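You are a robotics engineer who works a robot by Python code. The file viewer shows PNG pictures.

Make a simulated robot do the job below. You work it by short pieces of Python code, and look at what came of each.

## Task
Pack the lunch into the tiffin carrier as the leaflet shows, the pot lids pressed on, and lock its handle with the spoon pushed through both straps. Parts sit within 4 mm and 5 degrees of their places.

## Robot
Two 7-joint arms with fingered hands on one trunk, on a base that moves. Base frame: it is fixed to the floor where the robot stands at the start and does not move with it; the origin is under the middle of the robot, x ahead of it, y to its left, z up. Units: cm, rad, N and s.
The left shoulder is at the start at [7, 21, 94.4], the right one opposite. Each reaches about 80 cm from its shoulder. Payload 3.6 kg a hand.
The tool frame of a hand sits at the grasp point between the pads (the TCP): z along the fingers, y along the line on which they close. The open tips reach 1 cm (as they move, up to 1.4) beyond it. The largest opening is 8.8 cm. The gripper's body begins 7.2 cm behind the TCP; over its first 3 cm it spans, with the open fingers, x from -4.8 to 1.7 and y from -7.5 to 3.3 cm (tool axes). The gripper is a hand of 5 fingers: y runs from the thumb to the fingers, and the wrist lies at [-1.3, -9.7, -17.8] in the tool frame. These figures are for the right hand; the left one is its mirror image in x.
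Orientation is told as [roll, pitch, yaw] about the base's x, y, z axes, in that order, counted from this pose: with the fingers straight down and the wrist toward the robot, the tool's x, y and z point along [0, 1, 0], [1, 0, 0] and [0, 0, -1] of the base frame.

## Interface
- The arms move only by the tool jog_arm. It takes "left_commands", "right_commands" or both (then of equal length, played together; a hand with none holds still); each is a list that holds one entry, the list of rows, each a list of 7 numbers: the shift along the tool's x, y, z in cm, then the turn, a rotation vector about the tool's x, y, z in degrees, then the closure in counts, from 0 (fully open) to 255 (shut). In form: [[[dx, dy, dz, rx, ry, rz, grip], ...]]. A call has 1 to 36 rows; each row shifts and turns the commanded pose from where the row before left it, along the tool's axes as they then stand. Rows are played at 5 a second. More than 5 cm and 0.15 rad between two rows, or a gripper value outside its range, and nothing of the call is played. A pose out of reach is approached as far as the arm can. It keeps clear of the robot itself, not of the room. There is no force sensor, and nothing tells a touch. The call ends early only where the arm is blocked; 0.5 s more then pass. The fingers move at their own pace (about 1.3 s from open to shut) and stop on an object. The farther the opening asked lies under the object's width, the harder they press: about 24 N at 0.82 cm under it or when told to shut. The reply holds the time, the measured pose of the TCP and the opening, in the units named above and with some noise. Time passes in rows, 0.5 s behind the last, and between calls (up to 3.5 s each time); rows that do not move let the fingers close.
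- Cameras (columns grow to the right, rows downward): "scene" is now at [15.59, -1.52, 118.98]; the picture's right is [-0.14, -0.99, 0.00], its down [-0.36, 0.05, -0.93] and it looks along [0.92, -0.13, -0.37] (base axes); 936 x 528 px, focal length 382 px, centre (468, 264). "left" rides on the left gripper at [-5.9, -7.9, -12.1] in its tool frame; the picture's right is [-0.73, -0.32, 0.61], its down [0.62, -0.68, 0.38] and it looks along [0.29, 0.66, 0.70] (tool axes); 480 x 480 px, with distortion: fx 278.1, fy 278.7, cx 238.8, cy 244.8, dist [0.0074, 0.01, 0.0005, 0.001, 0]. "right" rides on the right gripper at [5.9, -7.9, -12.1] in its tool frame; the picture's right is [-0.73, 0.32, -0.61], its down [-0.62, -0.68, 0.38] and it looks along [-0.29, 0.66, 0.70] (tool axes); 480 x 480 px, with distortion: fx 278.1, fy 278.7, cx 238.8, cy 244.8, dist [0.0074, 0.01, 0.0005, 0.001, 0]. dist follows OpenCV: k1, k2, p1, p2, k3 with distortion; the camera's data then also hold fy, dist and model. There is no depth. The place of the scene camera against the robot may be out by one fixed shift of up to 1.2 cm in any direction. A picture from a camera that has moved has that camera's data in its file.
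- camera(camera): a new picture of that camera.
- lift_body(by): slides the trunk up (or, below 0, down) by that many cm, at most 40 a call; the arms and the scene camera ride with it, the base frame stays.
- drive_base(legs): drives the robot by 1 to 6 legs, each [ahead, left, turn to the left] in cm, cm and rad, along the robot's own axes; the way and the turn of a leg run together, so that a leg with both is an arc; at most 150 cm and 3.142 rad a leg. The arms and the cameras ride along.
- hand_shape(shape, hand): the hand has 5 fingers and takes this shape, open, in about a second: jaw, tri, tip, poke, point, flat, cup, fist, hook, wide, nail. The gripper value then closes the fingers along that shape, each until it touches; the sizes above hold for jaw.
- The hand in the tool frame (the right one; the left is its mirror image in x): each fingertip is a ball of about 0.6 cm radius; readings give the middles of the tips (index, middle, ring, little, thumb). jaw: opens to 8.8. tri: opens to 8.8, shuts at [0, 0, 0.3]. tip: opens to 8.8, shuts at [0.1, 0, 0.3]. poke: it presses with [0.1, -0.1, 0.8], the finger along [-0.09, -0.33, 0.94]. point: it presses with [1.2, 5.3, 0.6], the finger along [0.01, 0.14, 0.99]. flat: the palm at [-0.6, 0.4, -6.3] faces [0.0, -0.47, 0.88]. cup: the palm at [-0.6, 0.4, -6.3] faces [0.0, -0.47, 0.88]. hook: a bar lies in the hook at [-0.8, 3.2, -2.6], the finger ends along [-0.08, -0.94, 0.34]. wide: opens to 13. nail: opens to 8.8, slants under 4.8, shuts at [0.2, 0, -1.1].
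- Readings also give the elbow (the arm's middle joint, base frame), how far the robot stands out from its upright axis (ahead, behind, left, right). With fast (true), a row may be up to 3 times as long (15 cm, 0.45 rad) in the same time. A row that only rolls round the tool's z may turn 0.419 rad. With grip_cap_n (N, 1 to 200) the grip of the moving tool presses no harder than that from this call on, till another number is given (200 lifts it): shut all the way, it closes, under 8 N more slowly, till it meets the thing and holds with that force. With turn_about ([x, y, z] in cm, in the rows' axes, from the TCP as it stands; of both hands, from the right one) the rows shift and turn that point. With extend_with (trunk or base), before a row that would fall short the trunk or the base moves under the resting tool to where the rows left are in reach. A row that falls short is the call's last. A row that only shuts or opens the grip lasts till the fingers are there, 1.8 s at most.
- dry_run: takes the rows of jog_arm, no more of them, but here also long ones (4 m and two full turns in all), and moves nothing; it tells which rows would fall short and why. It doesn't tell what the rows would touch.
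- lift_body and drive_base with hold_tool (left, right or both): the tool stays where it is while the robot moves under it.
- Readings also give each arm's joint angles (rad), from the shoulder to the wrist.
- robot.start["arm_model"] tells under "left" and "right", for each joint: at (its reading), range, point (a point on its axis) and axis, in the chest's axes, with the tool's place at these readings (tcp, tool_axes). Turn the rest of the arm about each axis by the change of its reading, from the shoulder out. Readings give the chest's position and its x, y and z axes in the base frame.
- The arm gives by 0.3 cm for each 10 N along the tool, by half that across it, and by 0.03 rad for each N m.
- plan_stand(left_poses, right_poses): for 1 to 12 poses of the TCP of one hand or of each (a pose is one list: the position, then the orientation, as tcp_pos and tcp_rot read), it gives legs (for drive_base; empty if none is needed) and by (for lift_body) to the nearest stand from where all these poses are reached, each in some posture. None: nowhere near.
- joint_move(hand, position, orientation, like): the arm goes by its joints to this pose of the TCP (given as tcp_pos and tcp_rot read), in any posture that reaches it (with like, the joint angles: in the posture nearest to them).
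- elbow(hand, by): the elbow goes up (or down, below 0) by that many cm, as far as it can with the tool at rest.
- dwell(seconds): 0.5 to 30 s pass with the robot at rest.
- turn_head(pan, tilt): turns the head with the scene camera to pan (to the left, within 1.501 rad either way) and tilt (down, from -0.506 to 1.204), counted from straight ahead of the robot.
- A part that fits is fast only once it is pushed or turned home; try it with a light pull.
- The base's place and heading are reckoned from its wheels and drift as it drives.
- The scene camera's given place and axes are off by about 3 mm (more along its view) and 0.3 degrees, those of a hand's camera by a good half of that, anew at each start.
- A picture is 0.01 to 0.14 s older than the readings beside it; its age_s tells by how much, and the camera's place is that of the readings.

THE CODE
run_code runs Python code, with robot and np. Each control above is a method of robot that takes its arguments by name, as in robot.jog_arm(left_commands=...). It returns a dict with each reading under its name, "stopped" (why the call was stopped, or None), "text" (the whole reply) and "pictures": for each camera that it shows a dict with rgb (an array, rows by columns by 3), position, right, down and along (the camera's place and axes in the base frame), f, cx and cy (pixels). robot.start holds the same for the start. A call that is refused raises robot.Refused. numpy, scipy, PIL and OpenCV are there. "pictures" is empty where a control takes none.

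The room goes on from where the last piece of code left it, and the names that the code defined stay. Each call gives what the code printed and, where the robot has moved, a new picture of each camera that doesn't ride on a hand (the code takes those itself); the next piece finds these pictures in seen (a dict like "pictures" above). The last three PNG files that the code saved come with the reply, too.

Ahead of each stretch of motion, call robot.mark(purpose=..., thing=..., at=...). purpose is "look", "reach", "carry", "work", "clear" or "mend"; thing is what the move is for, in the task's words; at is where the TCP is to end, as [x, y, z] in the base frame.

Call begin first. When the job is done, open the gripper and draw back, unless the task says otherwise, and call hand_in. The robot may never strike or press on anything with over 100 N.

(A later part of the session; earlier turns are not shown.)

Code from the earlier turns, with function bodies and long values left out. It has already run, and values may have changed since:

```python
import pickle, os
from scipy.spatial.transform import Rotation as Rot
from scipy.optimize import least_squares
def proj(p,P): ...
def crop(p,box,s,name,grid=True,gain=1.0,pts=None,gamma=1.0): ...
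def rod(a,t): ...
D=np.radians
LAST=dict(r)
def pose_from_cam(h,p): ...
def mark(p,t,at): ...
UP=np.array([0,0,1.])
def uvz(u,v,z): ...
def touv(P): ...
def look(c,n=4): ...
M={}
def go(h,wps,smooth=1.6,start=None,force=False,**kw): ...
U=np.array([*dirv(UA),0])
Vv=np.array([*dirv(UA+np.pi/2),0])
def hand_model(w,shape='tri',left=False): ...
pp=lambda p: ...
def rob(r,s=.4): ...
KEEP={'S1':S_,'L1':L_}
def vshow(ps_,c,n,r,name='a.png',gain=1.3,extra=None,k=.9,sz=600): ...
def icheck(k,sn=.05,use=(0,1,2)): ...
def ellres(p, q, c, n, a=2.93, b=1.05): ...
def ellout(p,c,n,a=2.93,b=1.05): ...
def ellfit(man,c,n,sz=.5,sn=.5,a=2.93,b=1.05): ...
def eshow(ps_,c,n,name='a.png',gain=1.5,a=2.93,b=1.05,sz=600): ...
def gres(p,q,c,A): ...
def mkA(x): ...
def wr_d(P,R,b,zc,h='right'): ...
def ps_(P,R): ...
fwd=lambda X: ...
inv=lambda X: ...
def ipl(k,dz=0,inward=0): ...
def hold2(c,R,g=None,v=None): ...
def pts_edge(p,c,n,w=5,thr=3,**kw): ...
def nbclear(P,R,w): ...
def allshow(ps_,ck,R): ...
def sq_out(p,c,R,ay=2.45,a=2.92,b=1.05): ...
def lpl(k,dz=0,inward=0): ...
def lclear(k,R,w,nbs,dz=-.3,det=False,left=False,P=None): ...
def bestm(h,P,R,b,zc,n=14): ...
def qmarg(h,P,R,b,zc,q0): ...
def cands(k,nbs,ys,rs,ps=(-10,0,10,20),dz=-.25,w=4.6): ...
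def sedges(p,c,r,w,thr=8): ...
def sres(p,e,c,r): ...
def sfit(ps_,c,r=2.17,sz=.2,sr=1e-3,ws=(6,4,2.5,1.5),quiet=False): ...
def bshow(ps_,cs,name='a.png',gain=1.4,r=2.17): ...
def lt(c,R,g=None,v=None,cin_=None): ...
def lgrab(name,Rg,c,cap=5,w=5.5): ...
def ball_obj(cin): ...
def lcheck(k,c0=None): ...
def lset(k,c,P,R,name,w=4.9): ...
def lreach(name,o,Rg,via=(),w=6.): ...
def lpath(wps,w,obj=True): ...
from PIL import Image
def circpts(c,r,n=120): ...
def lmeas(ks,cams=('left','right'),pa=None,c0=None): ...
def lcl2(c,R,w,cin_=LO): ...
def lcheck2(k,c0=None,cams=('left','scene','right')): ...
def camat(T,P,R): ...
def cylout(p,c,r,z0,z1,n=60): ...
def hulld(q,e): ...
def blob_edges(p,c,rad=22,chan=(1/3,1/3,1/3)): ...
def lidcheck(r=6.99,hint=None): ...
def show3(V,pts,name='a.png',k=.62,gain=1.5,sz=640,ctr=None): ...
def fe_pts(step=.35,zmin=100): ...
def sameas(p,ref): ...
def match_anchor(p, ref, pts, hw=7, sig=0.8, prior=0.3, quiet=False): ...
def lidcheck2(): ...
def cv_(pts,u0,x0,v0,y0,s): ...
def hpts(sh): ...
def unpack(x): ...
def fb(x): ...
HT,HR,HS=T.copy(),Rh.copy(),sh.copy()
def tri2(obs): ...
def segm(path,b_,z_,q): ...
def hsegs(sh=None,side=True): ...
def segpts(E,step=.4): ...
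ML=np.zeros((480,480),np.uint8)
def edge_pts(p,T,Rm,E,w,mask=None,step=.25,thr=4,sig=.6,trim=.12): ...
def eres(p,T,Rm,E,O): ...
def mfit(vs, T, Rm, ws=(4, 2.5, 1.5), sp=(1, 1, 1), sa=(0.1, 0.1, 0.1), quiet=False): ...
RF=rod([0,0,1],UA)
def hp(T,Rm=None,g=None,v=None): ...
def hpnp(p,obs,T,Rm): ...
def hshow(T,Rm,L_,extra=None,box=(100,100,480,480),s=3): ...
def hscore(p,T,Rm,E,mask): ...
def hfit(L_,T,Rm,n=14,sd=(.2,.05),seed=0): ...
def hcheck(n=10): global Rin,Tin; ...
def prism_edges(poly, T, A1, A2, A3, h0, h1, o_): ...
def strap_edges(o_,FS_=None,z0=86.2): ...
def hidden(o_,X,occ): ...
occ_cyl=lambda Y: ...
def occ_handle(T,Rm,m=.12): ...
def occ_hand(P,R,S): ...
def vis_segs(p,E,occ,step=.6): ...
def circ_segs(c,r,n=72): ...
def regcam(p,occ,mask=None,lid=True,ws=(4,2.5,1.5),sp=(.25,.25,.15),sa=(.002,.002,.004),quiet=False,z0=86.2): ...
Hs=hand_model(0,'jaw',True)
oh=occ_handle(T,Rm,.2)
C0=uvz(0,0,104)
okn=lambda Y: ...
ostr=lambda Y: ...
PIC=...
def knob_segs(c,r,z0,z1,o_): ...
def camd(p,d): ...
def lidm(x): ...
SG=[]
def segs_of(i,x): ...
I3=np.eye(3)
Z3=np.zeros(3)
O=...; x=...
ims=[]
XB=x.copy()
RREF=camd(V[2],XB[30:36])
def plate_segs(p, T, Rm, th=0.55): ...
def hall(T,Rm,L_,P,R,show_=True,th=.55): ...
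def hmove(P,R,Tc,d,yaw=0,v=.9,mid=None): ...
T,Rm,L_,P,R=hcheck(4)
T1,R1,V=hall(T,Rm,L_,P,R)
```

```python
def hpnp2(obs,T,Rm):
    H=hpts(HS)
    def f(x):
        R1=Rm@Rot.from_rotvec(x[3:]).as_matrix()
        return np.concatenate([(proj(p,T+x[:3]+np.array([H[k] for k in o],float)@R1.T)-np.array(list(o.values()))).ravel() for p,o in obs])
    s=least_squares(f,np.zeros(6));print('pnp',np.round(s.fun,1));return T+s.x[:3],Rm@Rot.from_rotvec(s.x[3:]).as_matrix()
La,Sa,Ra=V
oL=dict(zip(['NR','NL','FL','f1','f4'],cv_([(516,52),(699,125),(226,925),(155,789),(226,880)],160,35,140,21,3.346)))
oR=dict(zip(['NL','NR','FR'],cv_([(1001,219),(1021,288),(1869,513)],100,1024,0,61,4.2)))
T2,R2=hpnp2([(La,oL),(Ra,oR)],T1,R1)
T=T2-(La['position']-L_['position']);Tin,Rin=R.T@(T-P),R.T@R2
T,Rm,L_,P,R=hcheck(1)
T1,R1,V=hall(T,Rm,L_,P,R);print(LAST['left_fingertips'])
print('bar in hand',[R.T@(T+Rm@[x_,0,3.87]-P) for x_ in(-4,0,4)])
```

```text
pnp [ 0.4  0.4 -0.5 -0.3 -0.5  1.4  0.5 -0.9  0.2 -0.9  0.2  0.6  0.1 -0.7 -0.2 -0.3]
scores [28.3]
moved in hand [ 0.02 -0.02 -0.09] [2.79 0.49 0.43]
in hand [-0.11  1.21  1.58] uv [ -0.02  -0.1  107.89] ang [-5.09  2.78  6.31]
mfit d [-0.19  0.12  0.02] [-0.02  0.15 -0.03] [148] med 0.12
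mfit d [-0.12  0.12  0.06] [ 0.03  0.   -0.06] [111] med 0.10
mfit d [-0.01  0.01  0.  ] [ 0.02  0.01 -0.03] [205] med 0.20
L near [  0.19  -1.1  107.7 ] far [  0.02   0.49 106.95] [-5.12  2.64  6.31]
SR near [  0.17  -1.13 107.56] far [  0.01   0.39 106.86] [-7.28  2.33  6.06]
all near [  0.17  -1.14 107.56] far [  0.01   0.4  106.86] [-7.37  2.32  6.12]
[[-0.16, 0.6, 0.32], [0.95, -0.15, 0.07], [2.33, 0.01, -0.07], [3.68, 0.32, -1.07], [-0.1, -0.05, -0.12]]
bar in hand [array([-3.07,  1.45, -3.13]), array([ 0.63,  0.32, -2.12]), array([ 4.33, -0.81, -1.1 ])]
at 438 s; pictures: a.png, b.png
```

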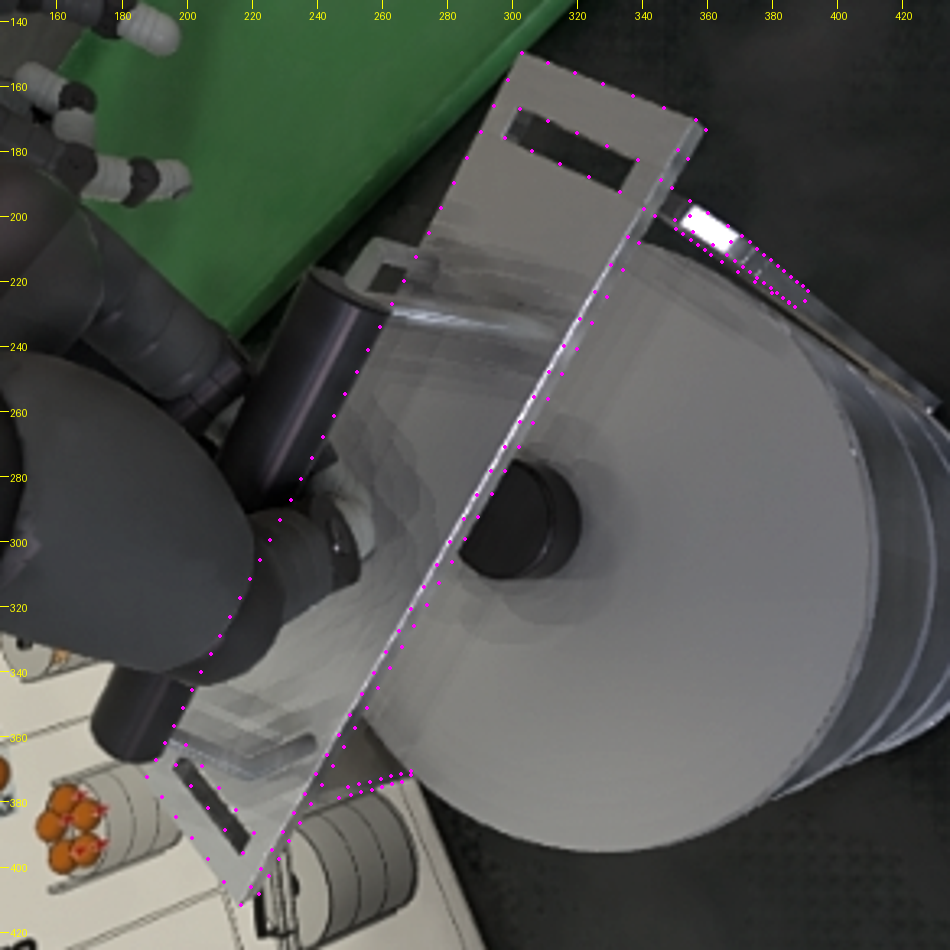

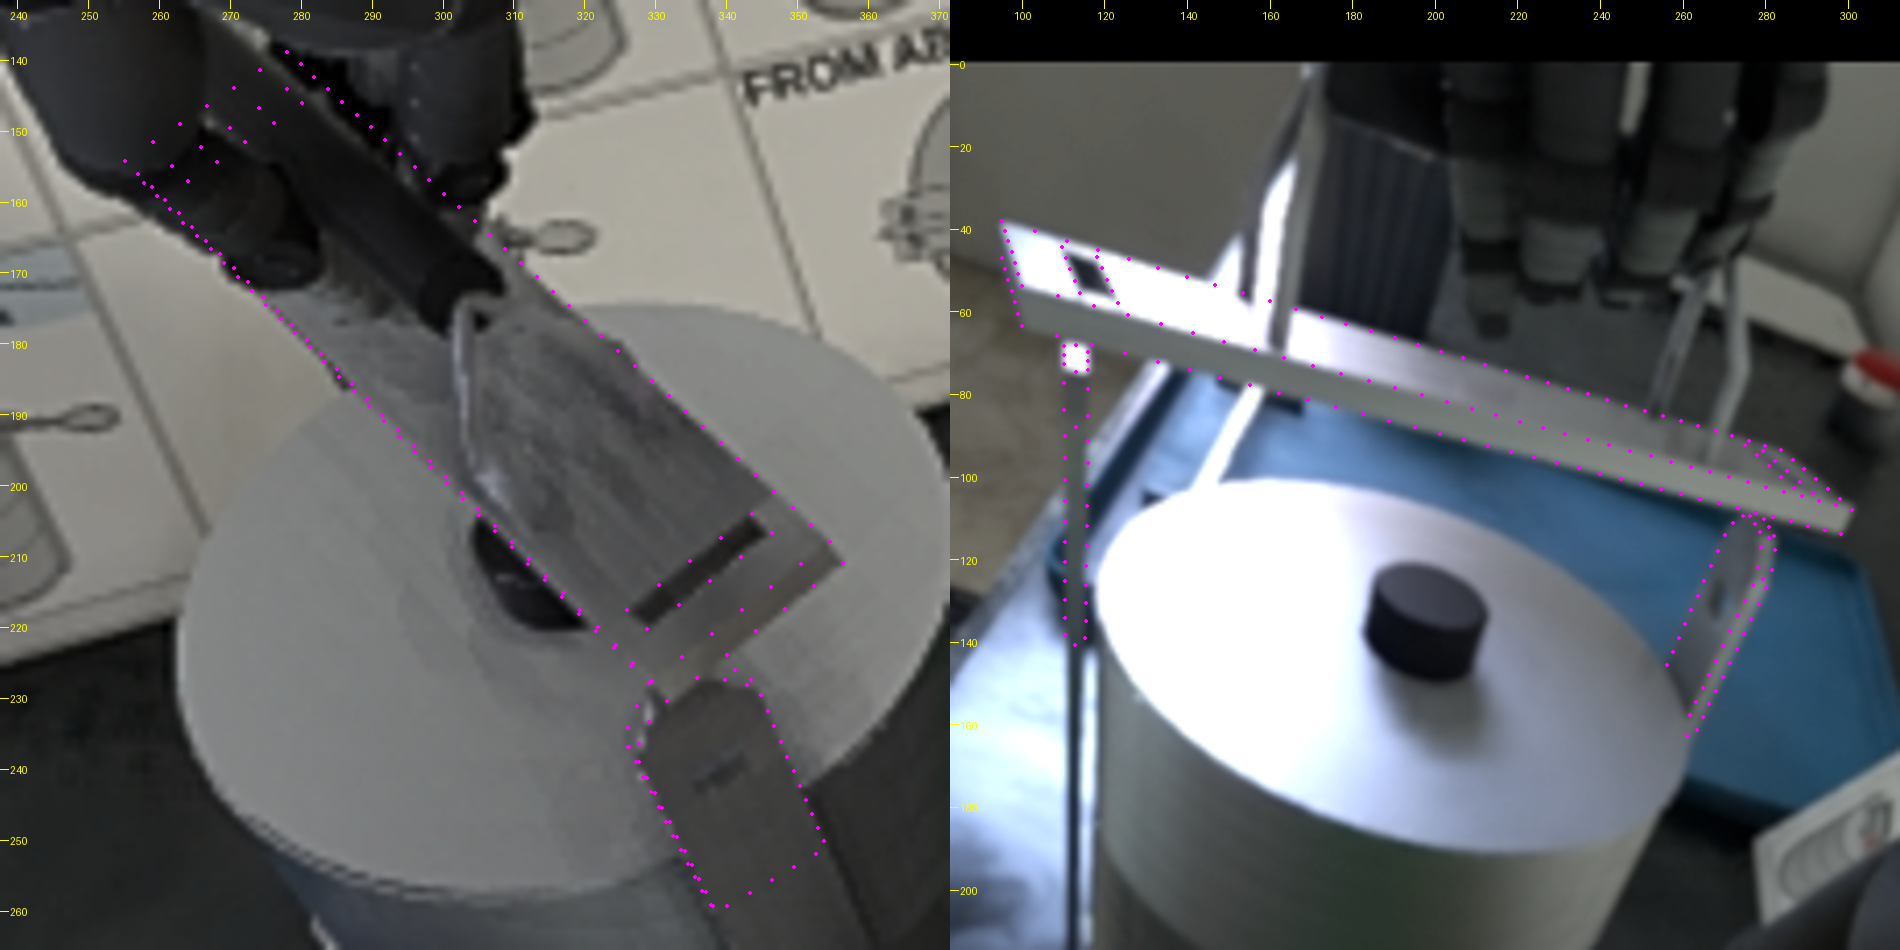

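```python
def hstate(n=6):
    global Tin,Rin,HV
    L_=look('left',8);P,R=pose_from_cam('left',L_);S_=look('scene',8);R_=look('right',8);Hs=hand_model(0,'jaw',True);th=.55
    T,Rm=P+R@Tin,R@Rin;oc=[occ_cyl,occ_handle(T,Rm,.6),okn];ohd=occ_hand(P,R,Hs)
    La=regcam(L_,oc,ML,quiet=True);Sa=regcam(S_,oc+[ohd],z0=92,quiet=True);Ra=regcam(sameas(R_,RREF),oc+[ohd],z0=92,sp=(.1,.1,.1),quiet=True)
    off=La['position']-L_['position'];T=T+off
    bar=lambda Y:(abs(((Y-T)@Rm)[...,0])<4.5)&(np.hypot(((Y-T)@Rm)[...,1],((Y-T)@Rm)[...,2]-3.87)<.9)
    vs=[(La,hsegs(),ML)]+[(p,[(Rm.T@(a-T),Rm.T@(b_-T)) for a,b_ in vis_segs(p,[(T+Rm@a,T+Rm@b_) for a,b_ in plate_segs(p,T,Rm,th)],[bar,ohd],2.5)],None) for p in(Sa,Ra)]
    rng=np.random.default_rng(1);best=[]
    for i in range(n):
        Q=Rot.from_rotvec(rng.normal(0,[.03,.025,.05],3)*(i>0)).as_matrix();b_=T+Rm@[0,0,3.87]+rng.normal(0,.15,3)*(i>0);R1=Rm@Q;T1=b_-R1@[0,0,3.87]
        T1,R1=mfit(vs[:1],T1,R1,ws=(9,5,2.5) if i else (4,2.5),sp=(.5,.5,.5),sa=(.05,.04,.1),quiet=True)
        T1,R1=mfit(vs,T1,R1,ws=(4,2.2,1.3),sp=(.3,.3,.3),sa=(.03,.03,.05),quiet=True);best.append((sum(hscore(p,T1,R1,E,m) for p,E,m in vs),T1,R1))
    best.sort(key=lambda t:-t[0]);print('scores',[round(b_[0]) for b_ in best]);_,T1,R1=best[0]
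    Tn,Rn=R.T@(T1-off-P),R.T@R1;print('moved in hand',Tn-Tin,np.degrees(Rot.from_matrix(Rin.T@Rn).as_rotvec()),LAST['left_fingertips']);Tin,Rin=Tn,Rn
    nr,fr=touv(T1+R1@[-7.39,0,-th])+[7.425,0,0],touv(T1+R1@[7.39,0,-th])-[7.425,0,0];an=np.degrees(Rot.from_matrix(RF.T@R1).as_rotvec());print('near',nr,'far',fr,an)
    ims=[]
    for p in(La,Sa,Ra):
        pts=np.vstack([T1+segpts(plate_segs(p,T1,R1,th),.6)@R1.T,[(a+b_)/2 for a,b_ in vis_segs(p,strap_edges(p['position'],z0=101),[occ_cyl,occ_handle(T1,R1,0)],.6)]])
        q=proj(p,pts);u0,v0=((q.max(0)+q.min(0))/2).astype(int);hw=int(max(np.ptp(q,axis=0))*.56)
        crop(p,(u0-hw,v0-hw,u0+hw,v0+hw),950/(2*hw)+1e-6,'t.png',gain=1.3,pts=q);ims.append(np.array(Image.open('t.png'))[:950,:950])
    os.remove('t.png');Image.fromarray(ims[0]).save('a.png');Image.fromarray(np.hstack(ims[1:])).save('b.png');HV=(La,Sa,Ra)
    return T1-off,R1,P,R,nr,fr,an
Tin,Rin=R.T@(T1-(V[0]['position']-L_['position'])-P),R.T@R1
hmove(P,R,P+R@Tin,.37*Vv-.08*U,-6.1,.4)
T,Rm,P,R,nr,fr,an=hstate()
```

```text
rows 6 err [ 0.07 -0.2   0.16] [ 0.29  0.15 -0.06]
left t 439.9 P [ 95.42   3.44 109.77] rpy [  9.6    8.03 -93.91] w 0.0 q [1.611, 0.339, -1.429, 1.578, 1.759, -1.216, -0.634] stop None
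scores [131, 129, 129, 129, 128, 87]
moved in hand [-0.04 -0.06 -0.14] [-0.28  0.56 -2.04] [[-0.23, 0.66, 0.41], [0.89, -0.33, 0.15], [2.33, 0.01, -0.07], [3.55, 0.29, -1.04], [-0.08, -0.04, -0.13]]
near [  0.03   0.26 107.79] far [ -0.08  -0.32 107.  ] [-7.24  3.24 -2.08]
at 440 s; pictures: scene, a.png, b.png
```

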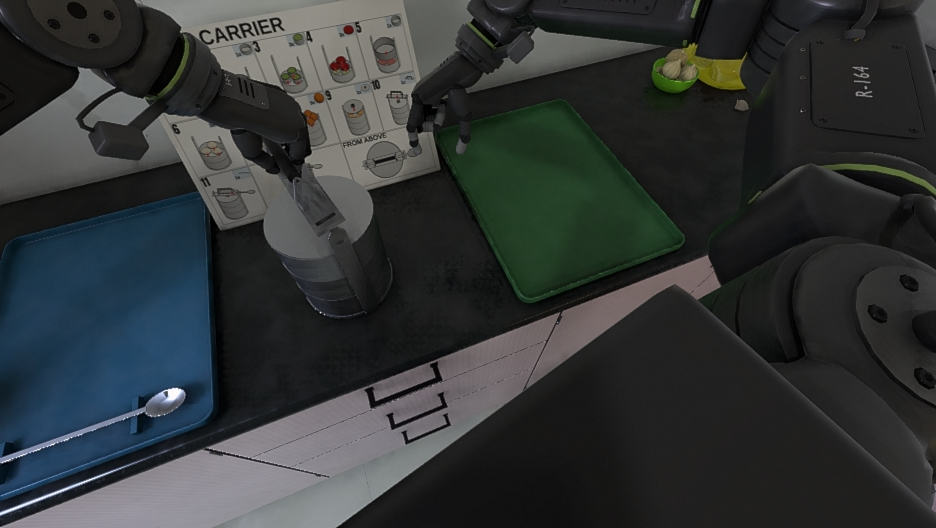

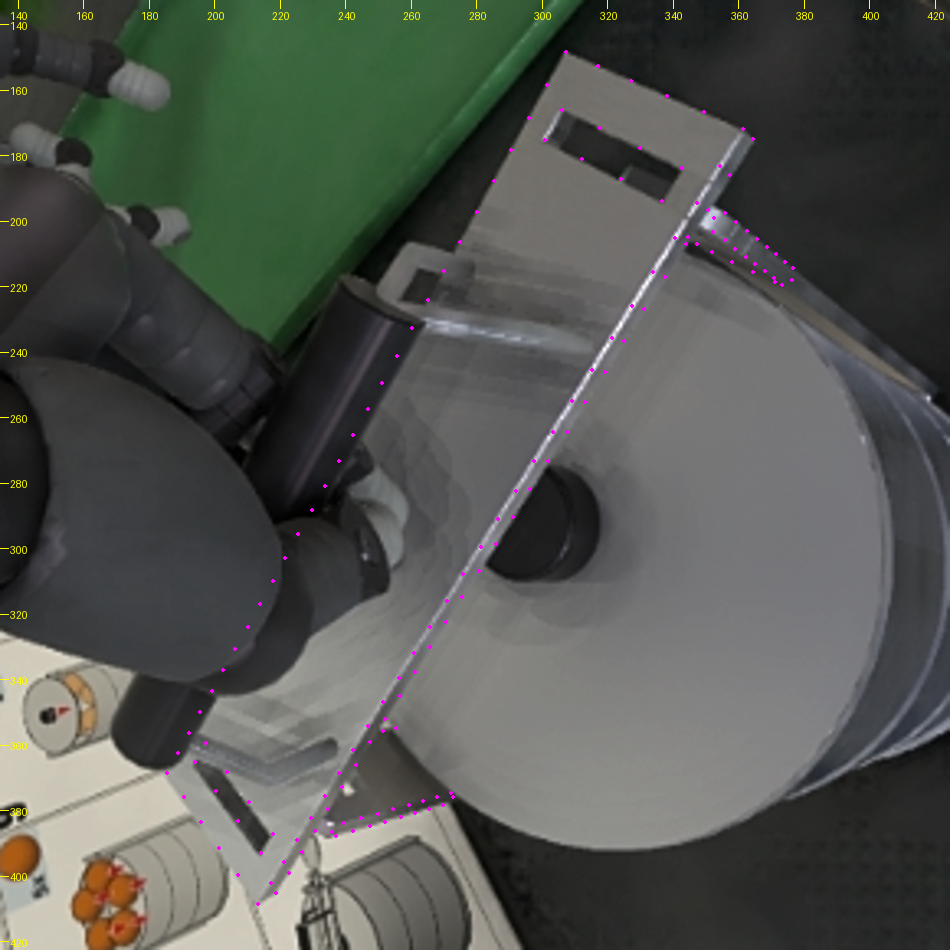

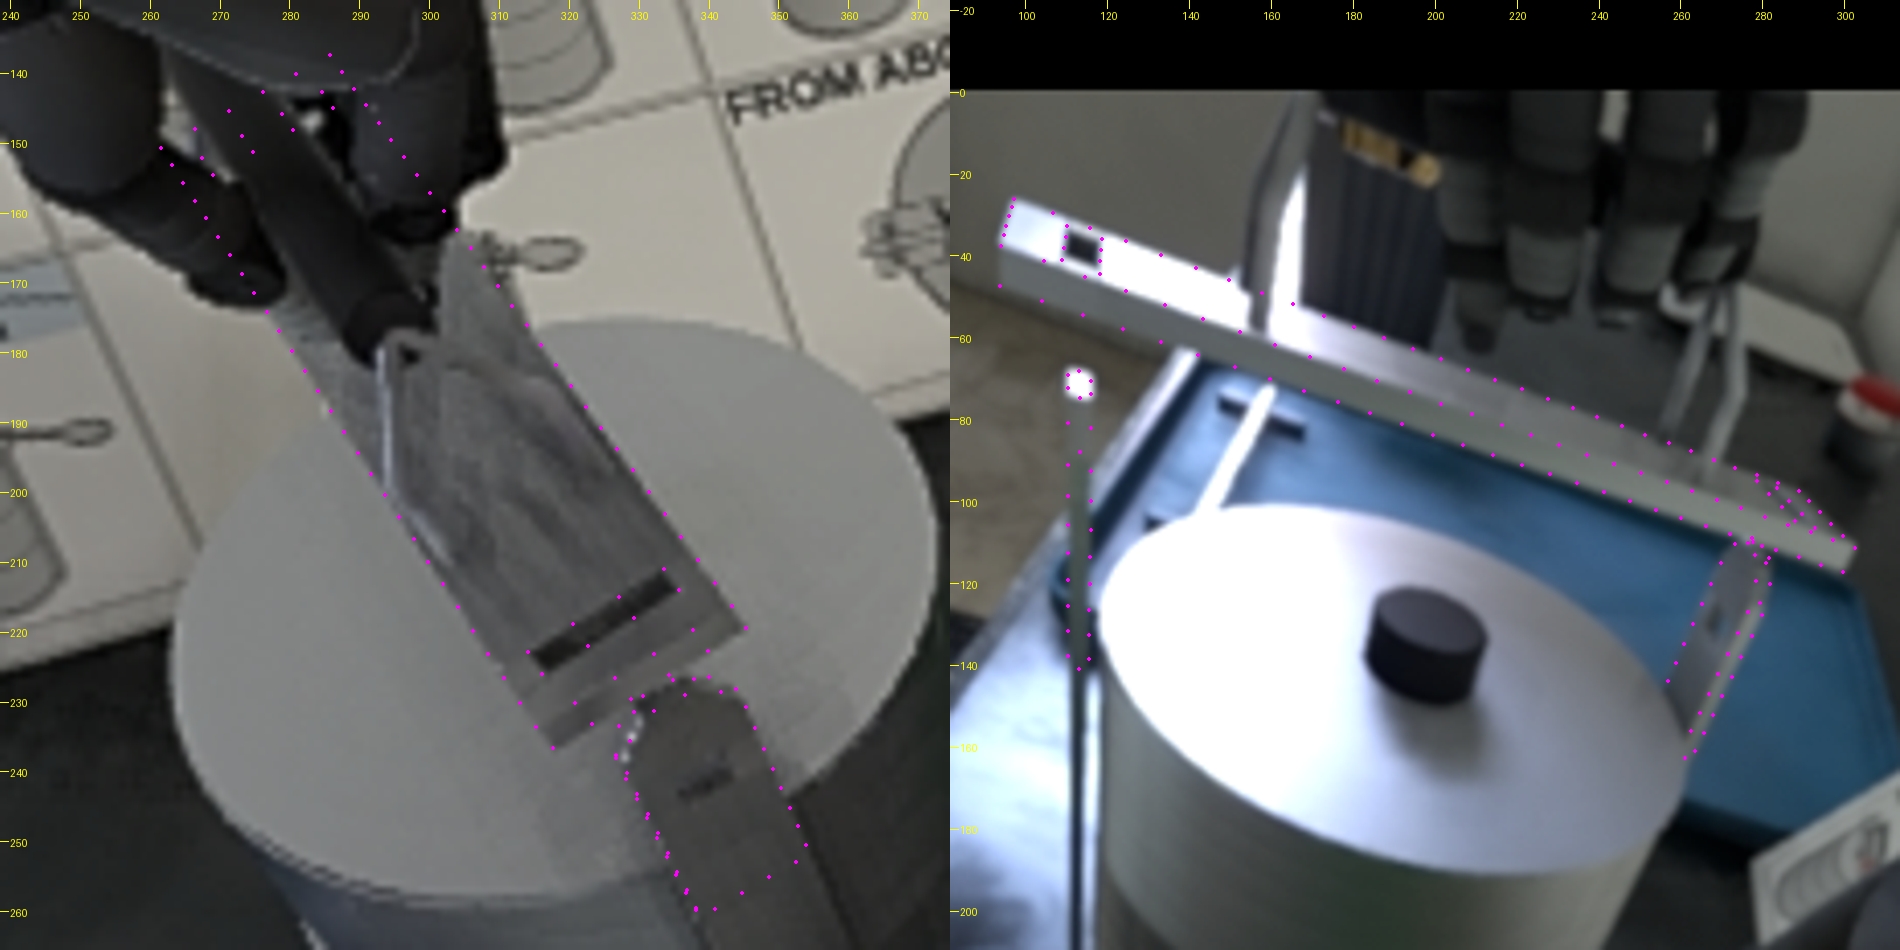

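```python
mark('work','handle',P-[0,0,4.3])
Q=rod([0,0,1],D(1.6));P1=T+Q@(P-T)+.03*U+.03*Vv
go('left',[(P1+[0,0,-.3],Q@R,None,.3),(P1+[0,0,-1.15],Q@R,None,.35)],start=(P,R),smooth=1.5)
T,Rm,P,R,nr,fr,an=hstate()
```

```text
rows 6 err [0.07 0.09 0.01] [ 0.04  0.12 -0.11]
left t 441.4 P [ 95.49   3.56 108.63] rpy [  9.48   8.06 -92.44] w 0.0 q [1.595, 0.344, -1.443, 1.592, 1.733, -1.196, -0.602] stop None
scores [134, 134, 134, 133, 133, 87]
moved in hand [ 0.03  0.02 -0.01] [-0.48 -0.43 -0.6 ] [[-0.23, 0.66, 0.41], [0.89, -0.33, 0.15], [2.33, 0.01, -0.07], [3.7, 0.27, -1.03], [-0.08, -0.04, -0.13]]
near [  0.09   0.21 106.71] far [ -0.    -0.13 106.01] [-7.72  2.79 -1.14]
at 441 s; pictures: scene, a.png, b.png
```

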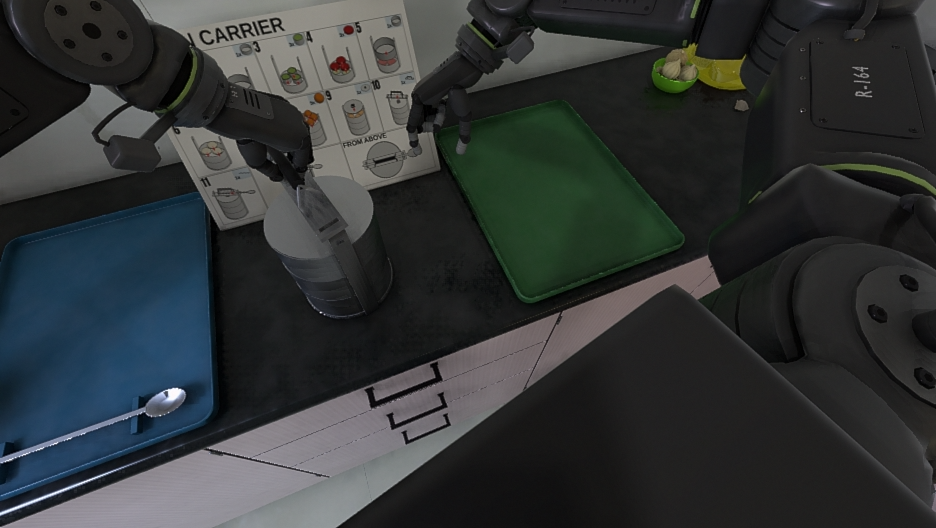

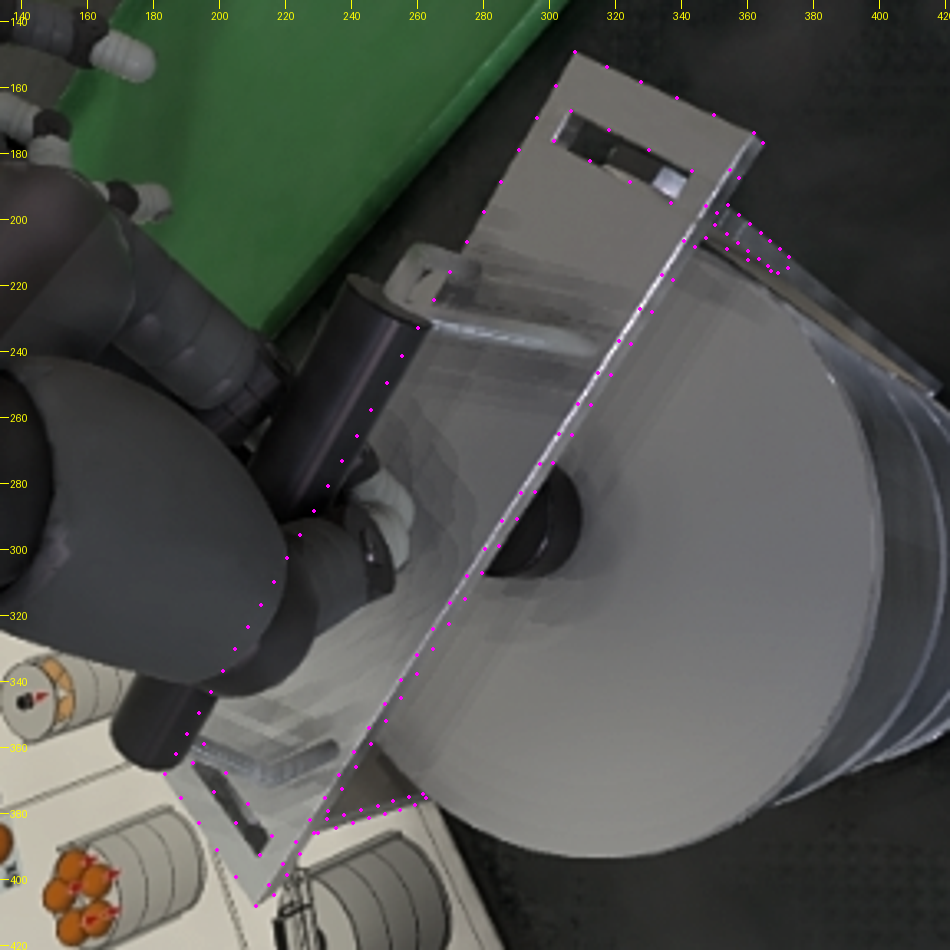

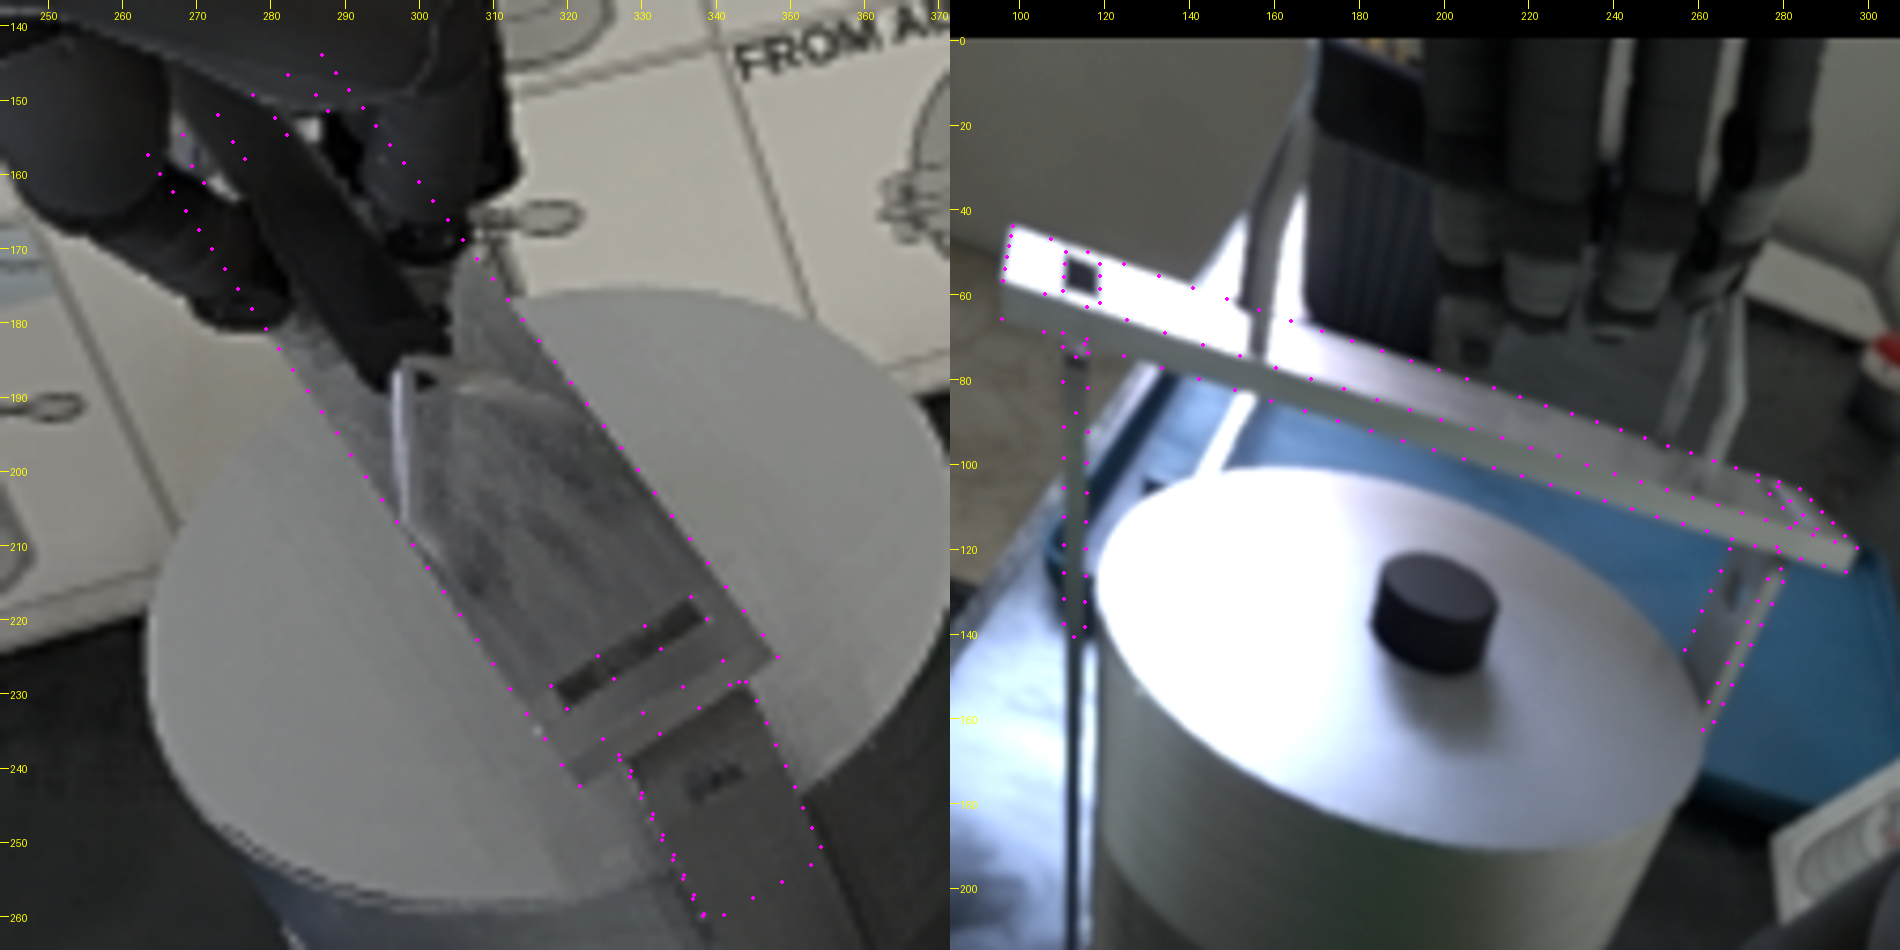

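```python
Q=rod([0,0,1],D(.6));P1=T+Q@(P-T)-.06*U-.05*Vv
go('left',[(P1+[0,0,-.25],Q@R,None,.3),(P1+[0,0,-1.15],Q@R,None,.35)],start=(P,R),smooth=1.2)
T,Rm,P,R,nr,fr,an=hstate()
```

```text
rows 5 err [-0.11  0.13 -0.07] [-0.15 -0.05  0.26]
left t 442.9 P [ 95.32   3.63 107.41] rpy [  9.54   7.92 -91.56] w 0.0 q [1.576, 0.353, -1.456, 1.607, 1.703, -1.171, -0.581] stop None
scores [123, 82, 62, 60, 56, 49]
moved in hand [ 0.05 -0.42 -0.44] [ 4.85  1.42 -4.54] [[-0.68, 0.2, 0.36], [0.89, -0.33, 0.15], [2.33, 0.01, -0.07], [3.74, 0.23, -1.13], [0.03, 0.03, -0.01]]
near [  0.08   1.23 106.27] far [ -0.08  -0.09 105.33] [-3.15  3.79 -5.02]
at 443 s; pictures: scene, a.png, b.png
```

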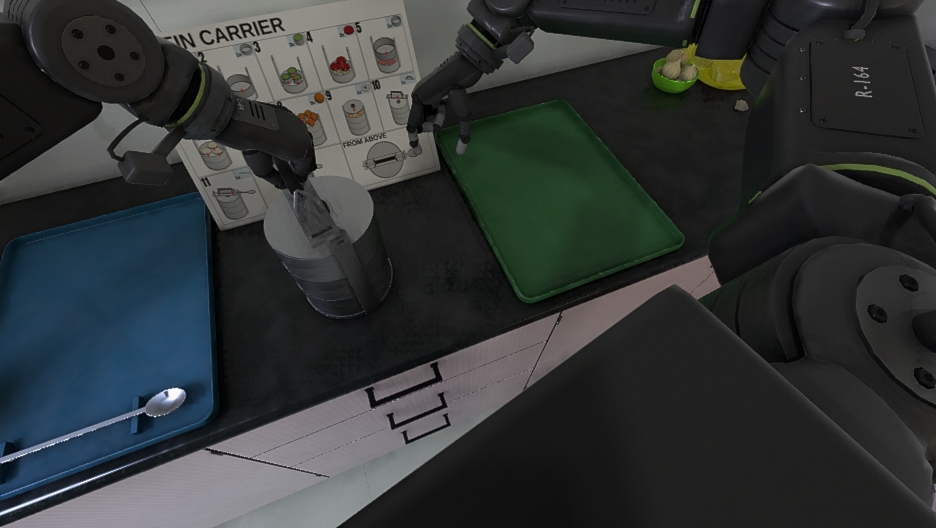

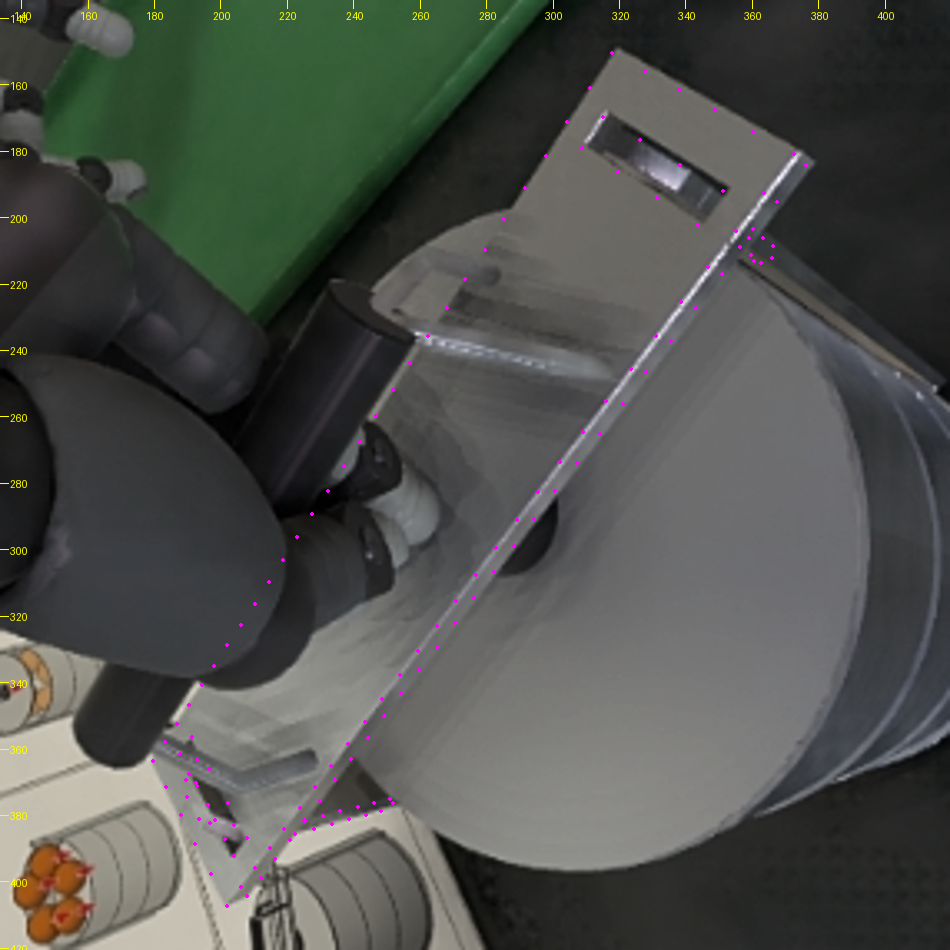

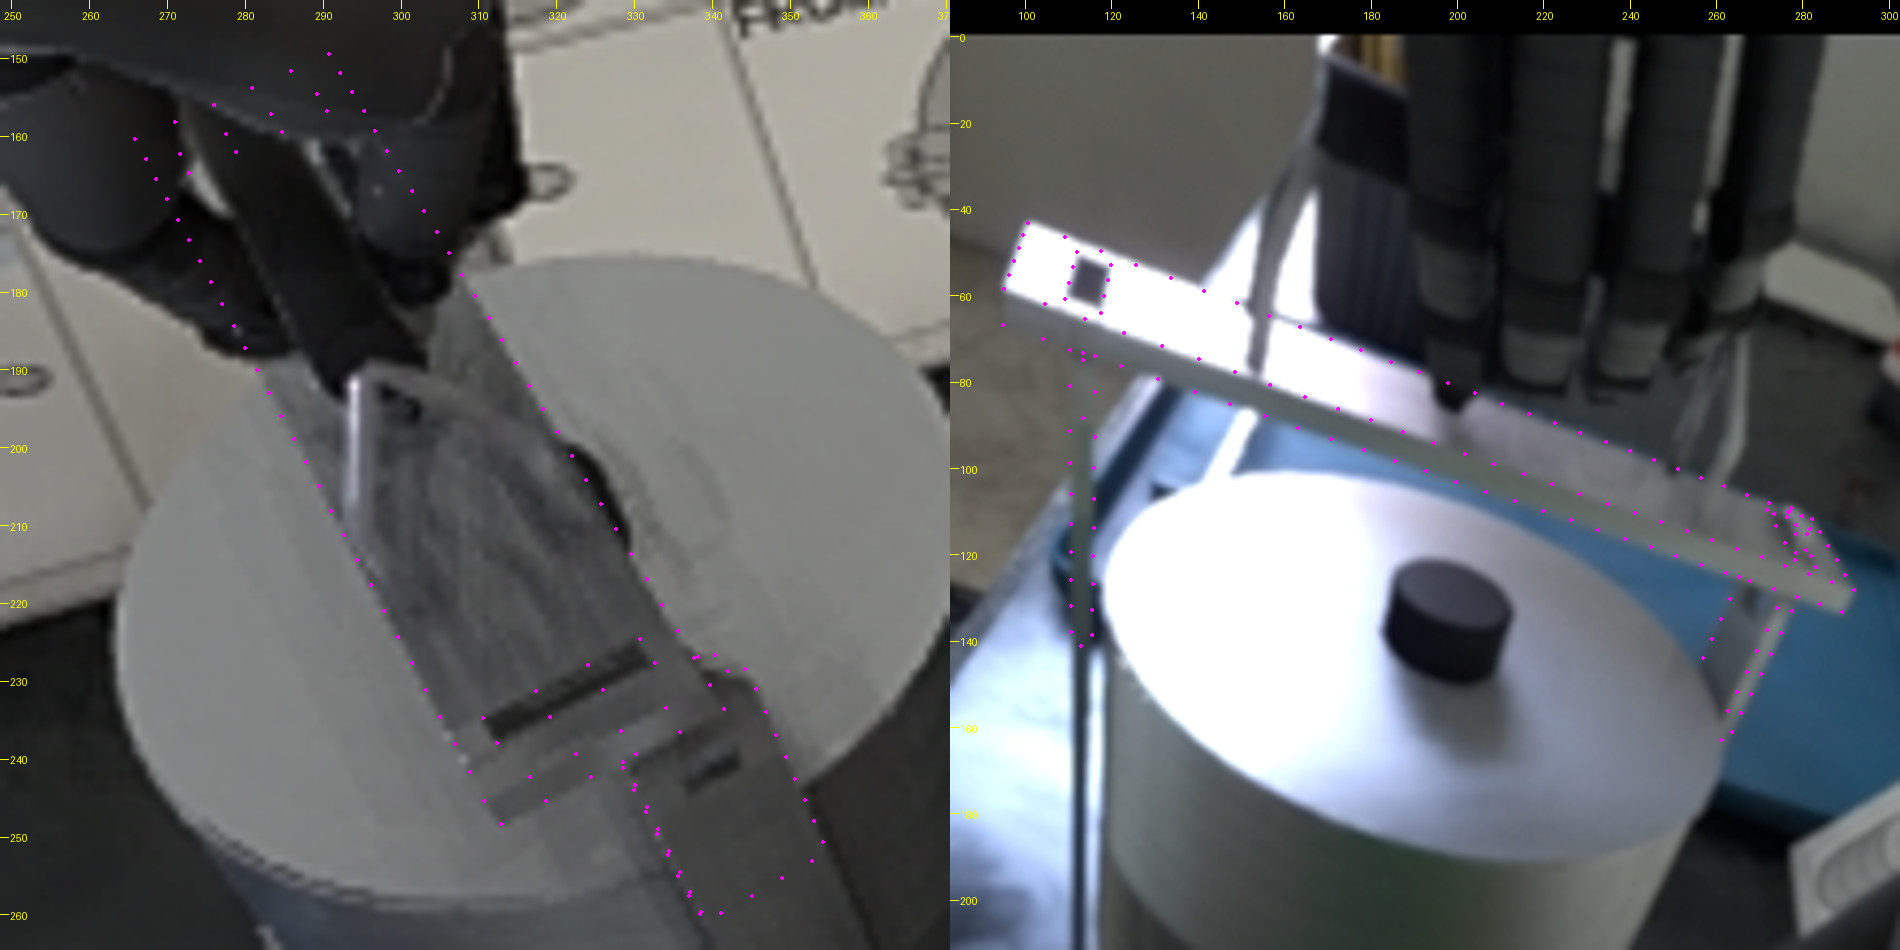

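```python
Cfar=uvz(7.42,0,105.5);Q=rod([0,0,1],D(4.6));P1=Cfar+Q@(P-Cfar)+[0,0,.15]
go('left',[(P1,Q@R,None,.3)],start=(P,R),smooth=1.5)
T,Rm,P,R,nr,fr,an=hstate()
```

```text
rows 5 err [-0.   -0.   -0.07] [ 0.03  0.06 -0.28]
left t 444.6 P [ 95.38   3.03 107.49] rpy [  9.48   7.95 -87.25] w 0.0 q [1.588, 0.339, -1.466, 1.618, 1.663, -1.154, -0.475] stop None
scores [142, 141, 141, 141, 140, 140]
moved in hand [-0.01 -0.2  -0.09] [ 3.38 -0.28 -0.65] [[-0.31, 0.36, 0.4], [0.89, -0.33, 0.15], [2.33, 0.01, -0.07], [3.71, 0.36, -1.01], [0.08, -0.03, -0.01]]
near [  0.01   0.27 106.31] far [ -0.09  -0.11 105.43] [ 0.11  3.4  -1.45]
at 445 s; pictures: scene, a.png, b.png
```

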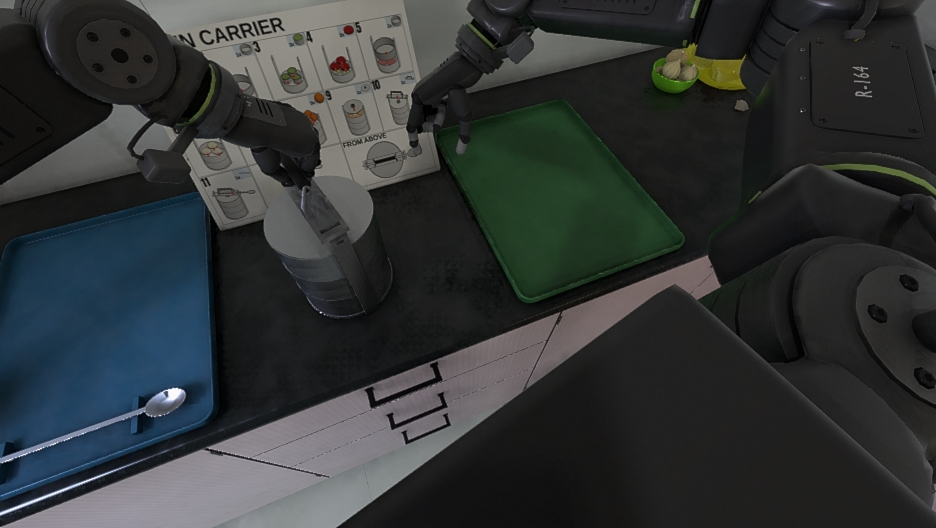

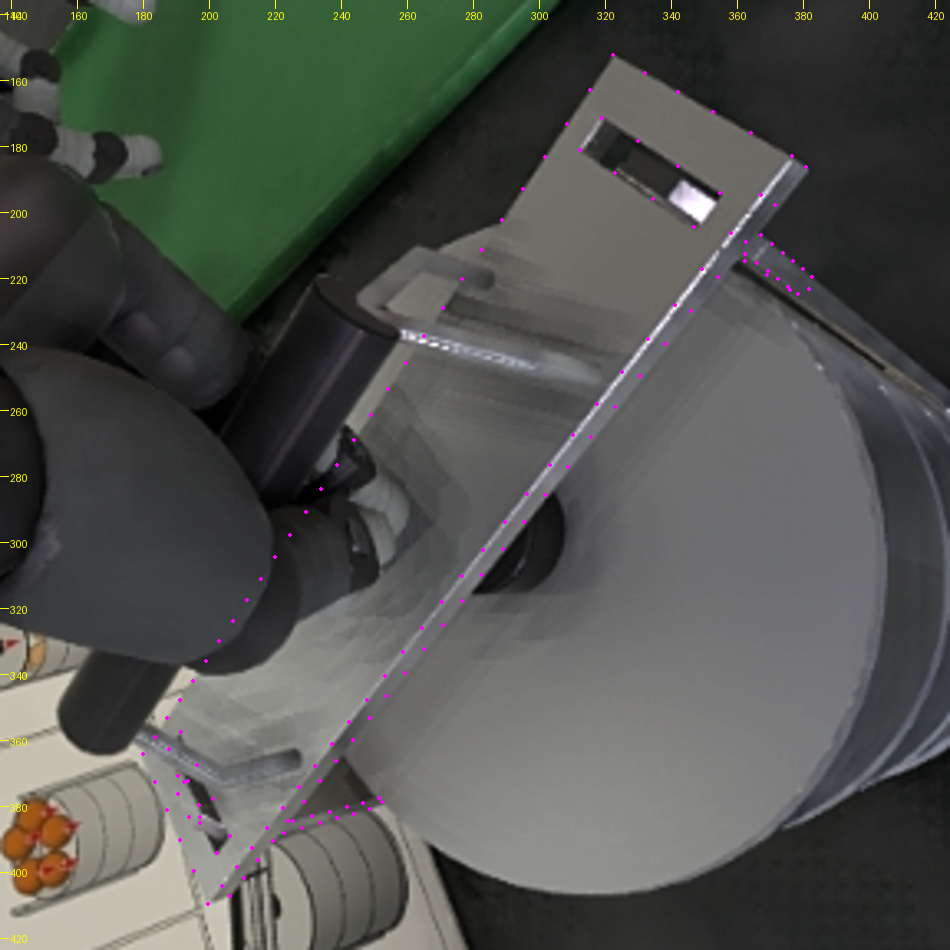

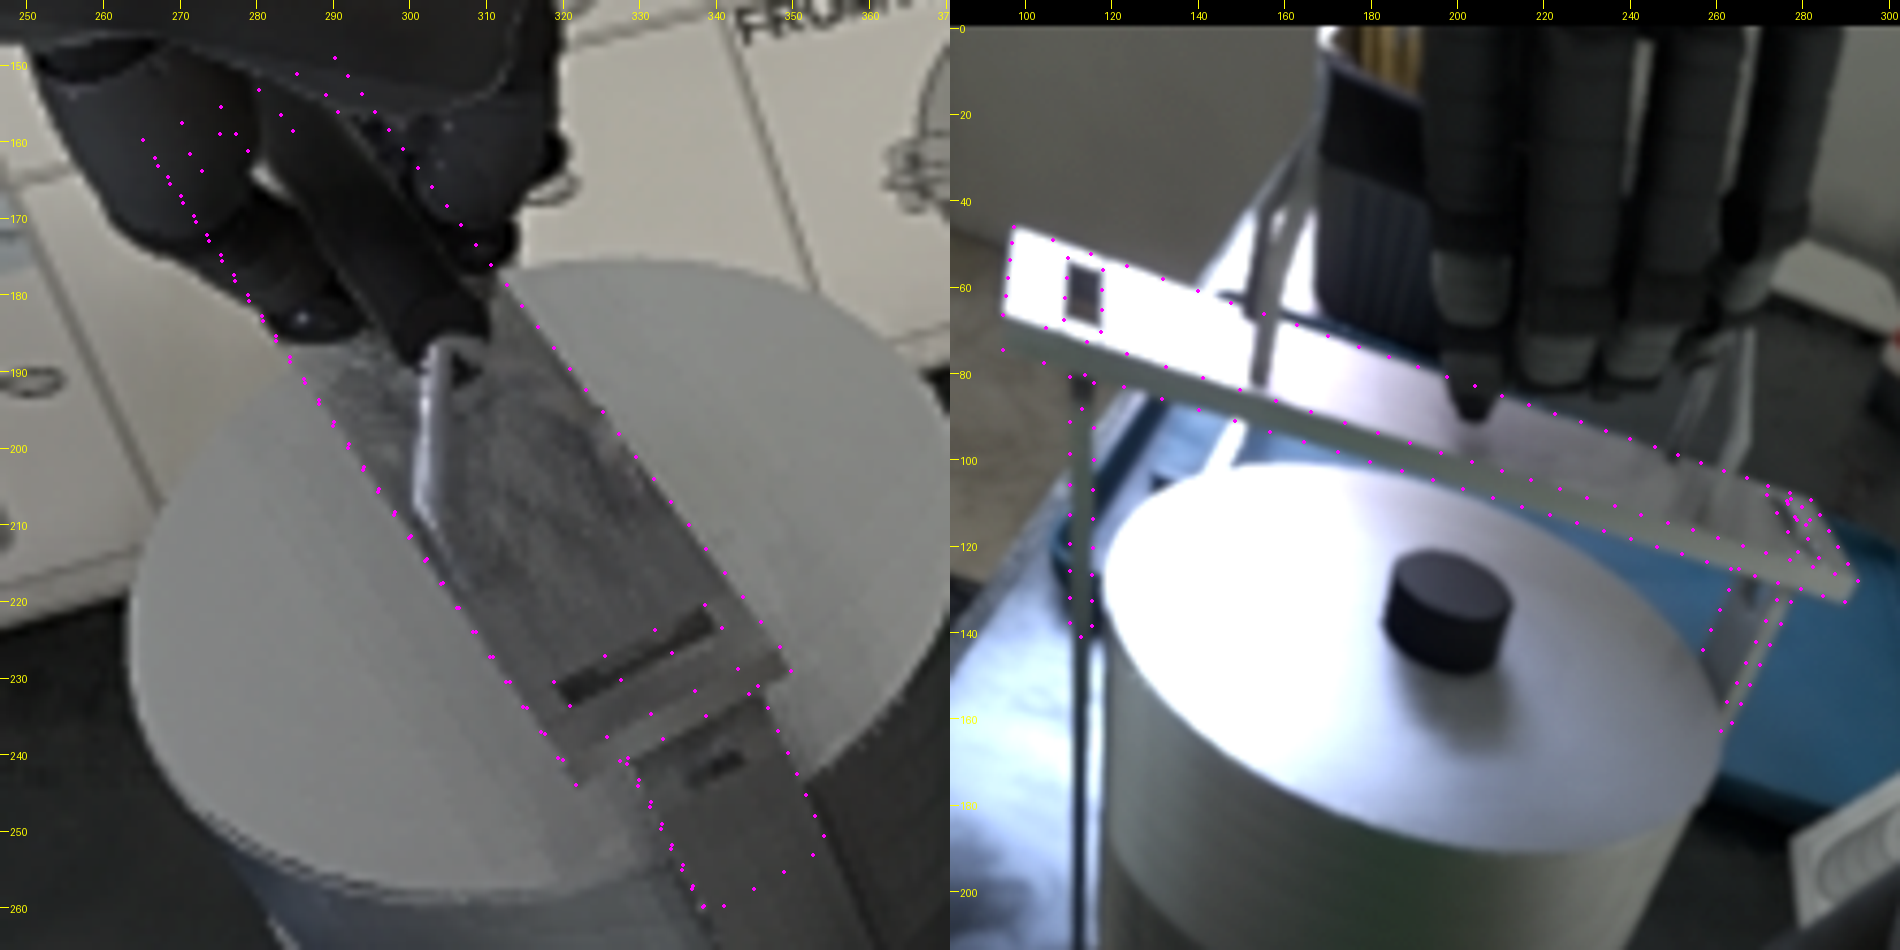

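```python
Q=rod([0,0,1],D(.9));P1=Cfar+Q@(P-Cfar)
go('left',[(P1+[0,0,-.15],Q@R,None,.25),(P1+[0,0,-.8],Q@R,None,.3)],start=(P,R),smooth=1.2)
T,Rm,P,R,nr,fr,an=hstate()
```

```text
rows 5 err [ 0.04 -0.13  0.08] [ 0.04 -0.04  0.2 ]
left t 446.0 P [ 95.44   2.78 106.78] rpy [  9.53   7.99 -86.14] w 0.0 q [1.578, 0.337, -1.477, 1.625, 1.639, -1.14, -0.447] stop None
scores [136, 136, 136, 136, 136, 103]
moved in hand [-0.02  0.03 -0.01] [ 0.05  0.11 -0.17] [[-0.31, 0.36, 0.4], [0.89, -0.33, 0.15], [2.33, 0.01, -0.07], [3.87, 0.21, -1.04], [0.08, -0.03, -0.01]]
near [  0.03   0.   105.6 ] far [ -0.06  -0.13 104.71] [ 0.16  3.45 -0.52]
at 446 s; pictures: scene, a.png, b.png
```

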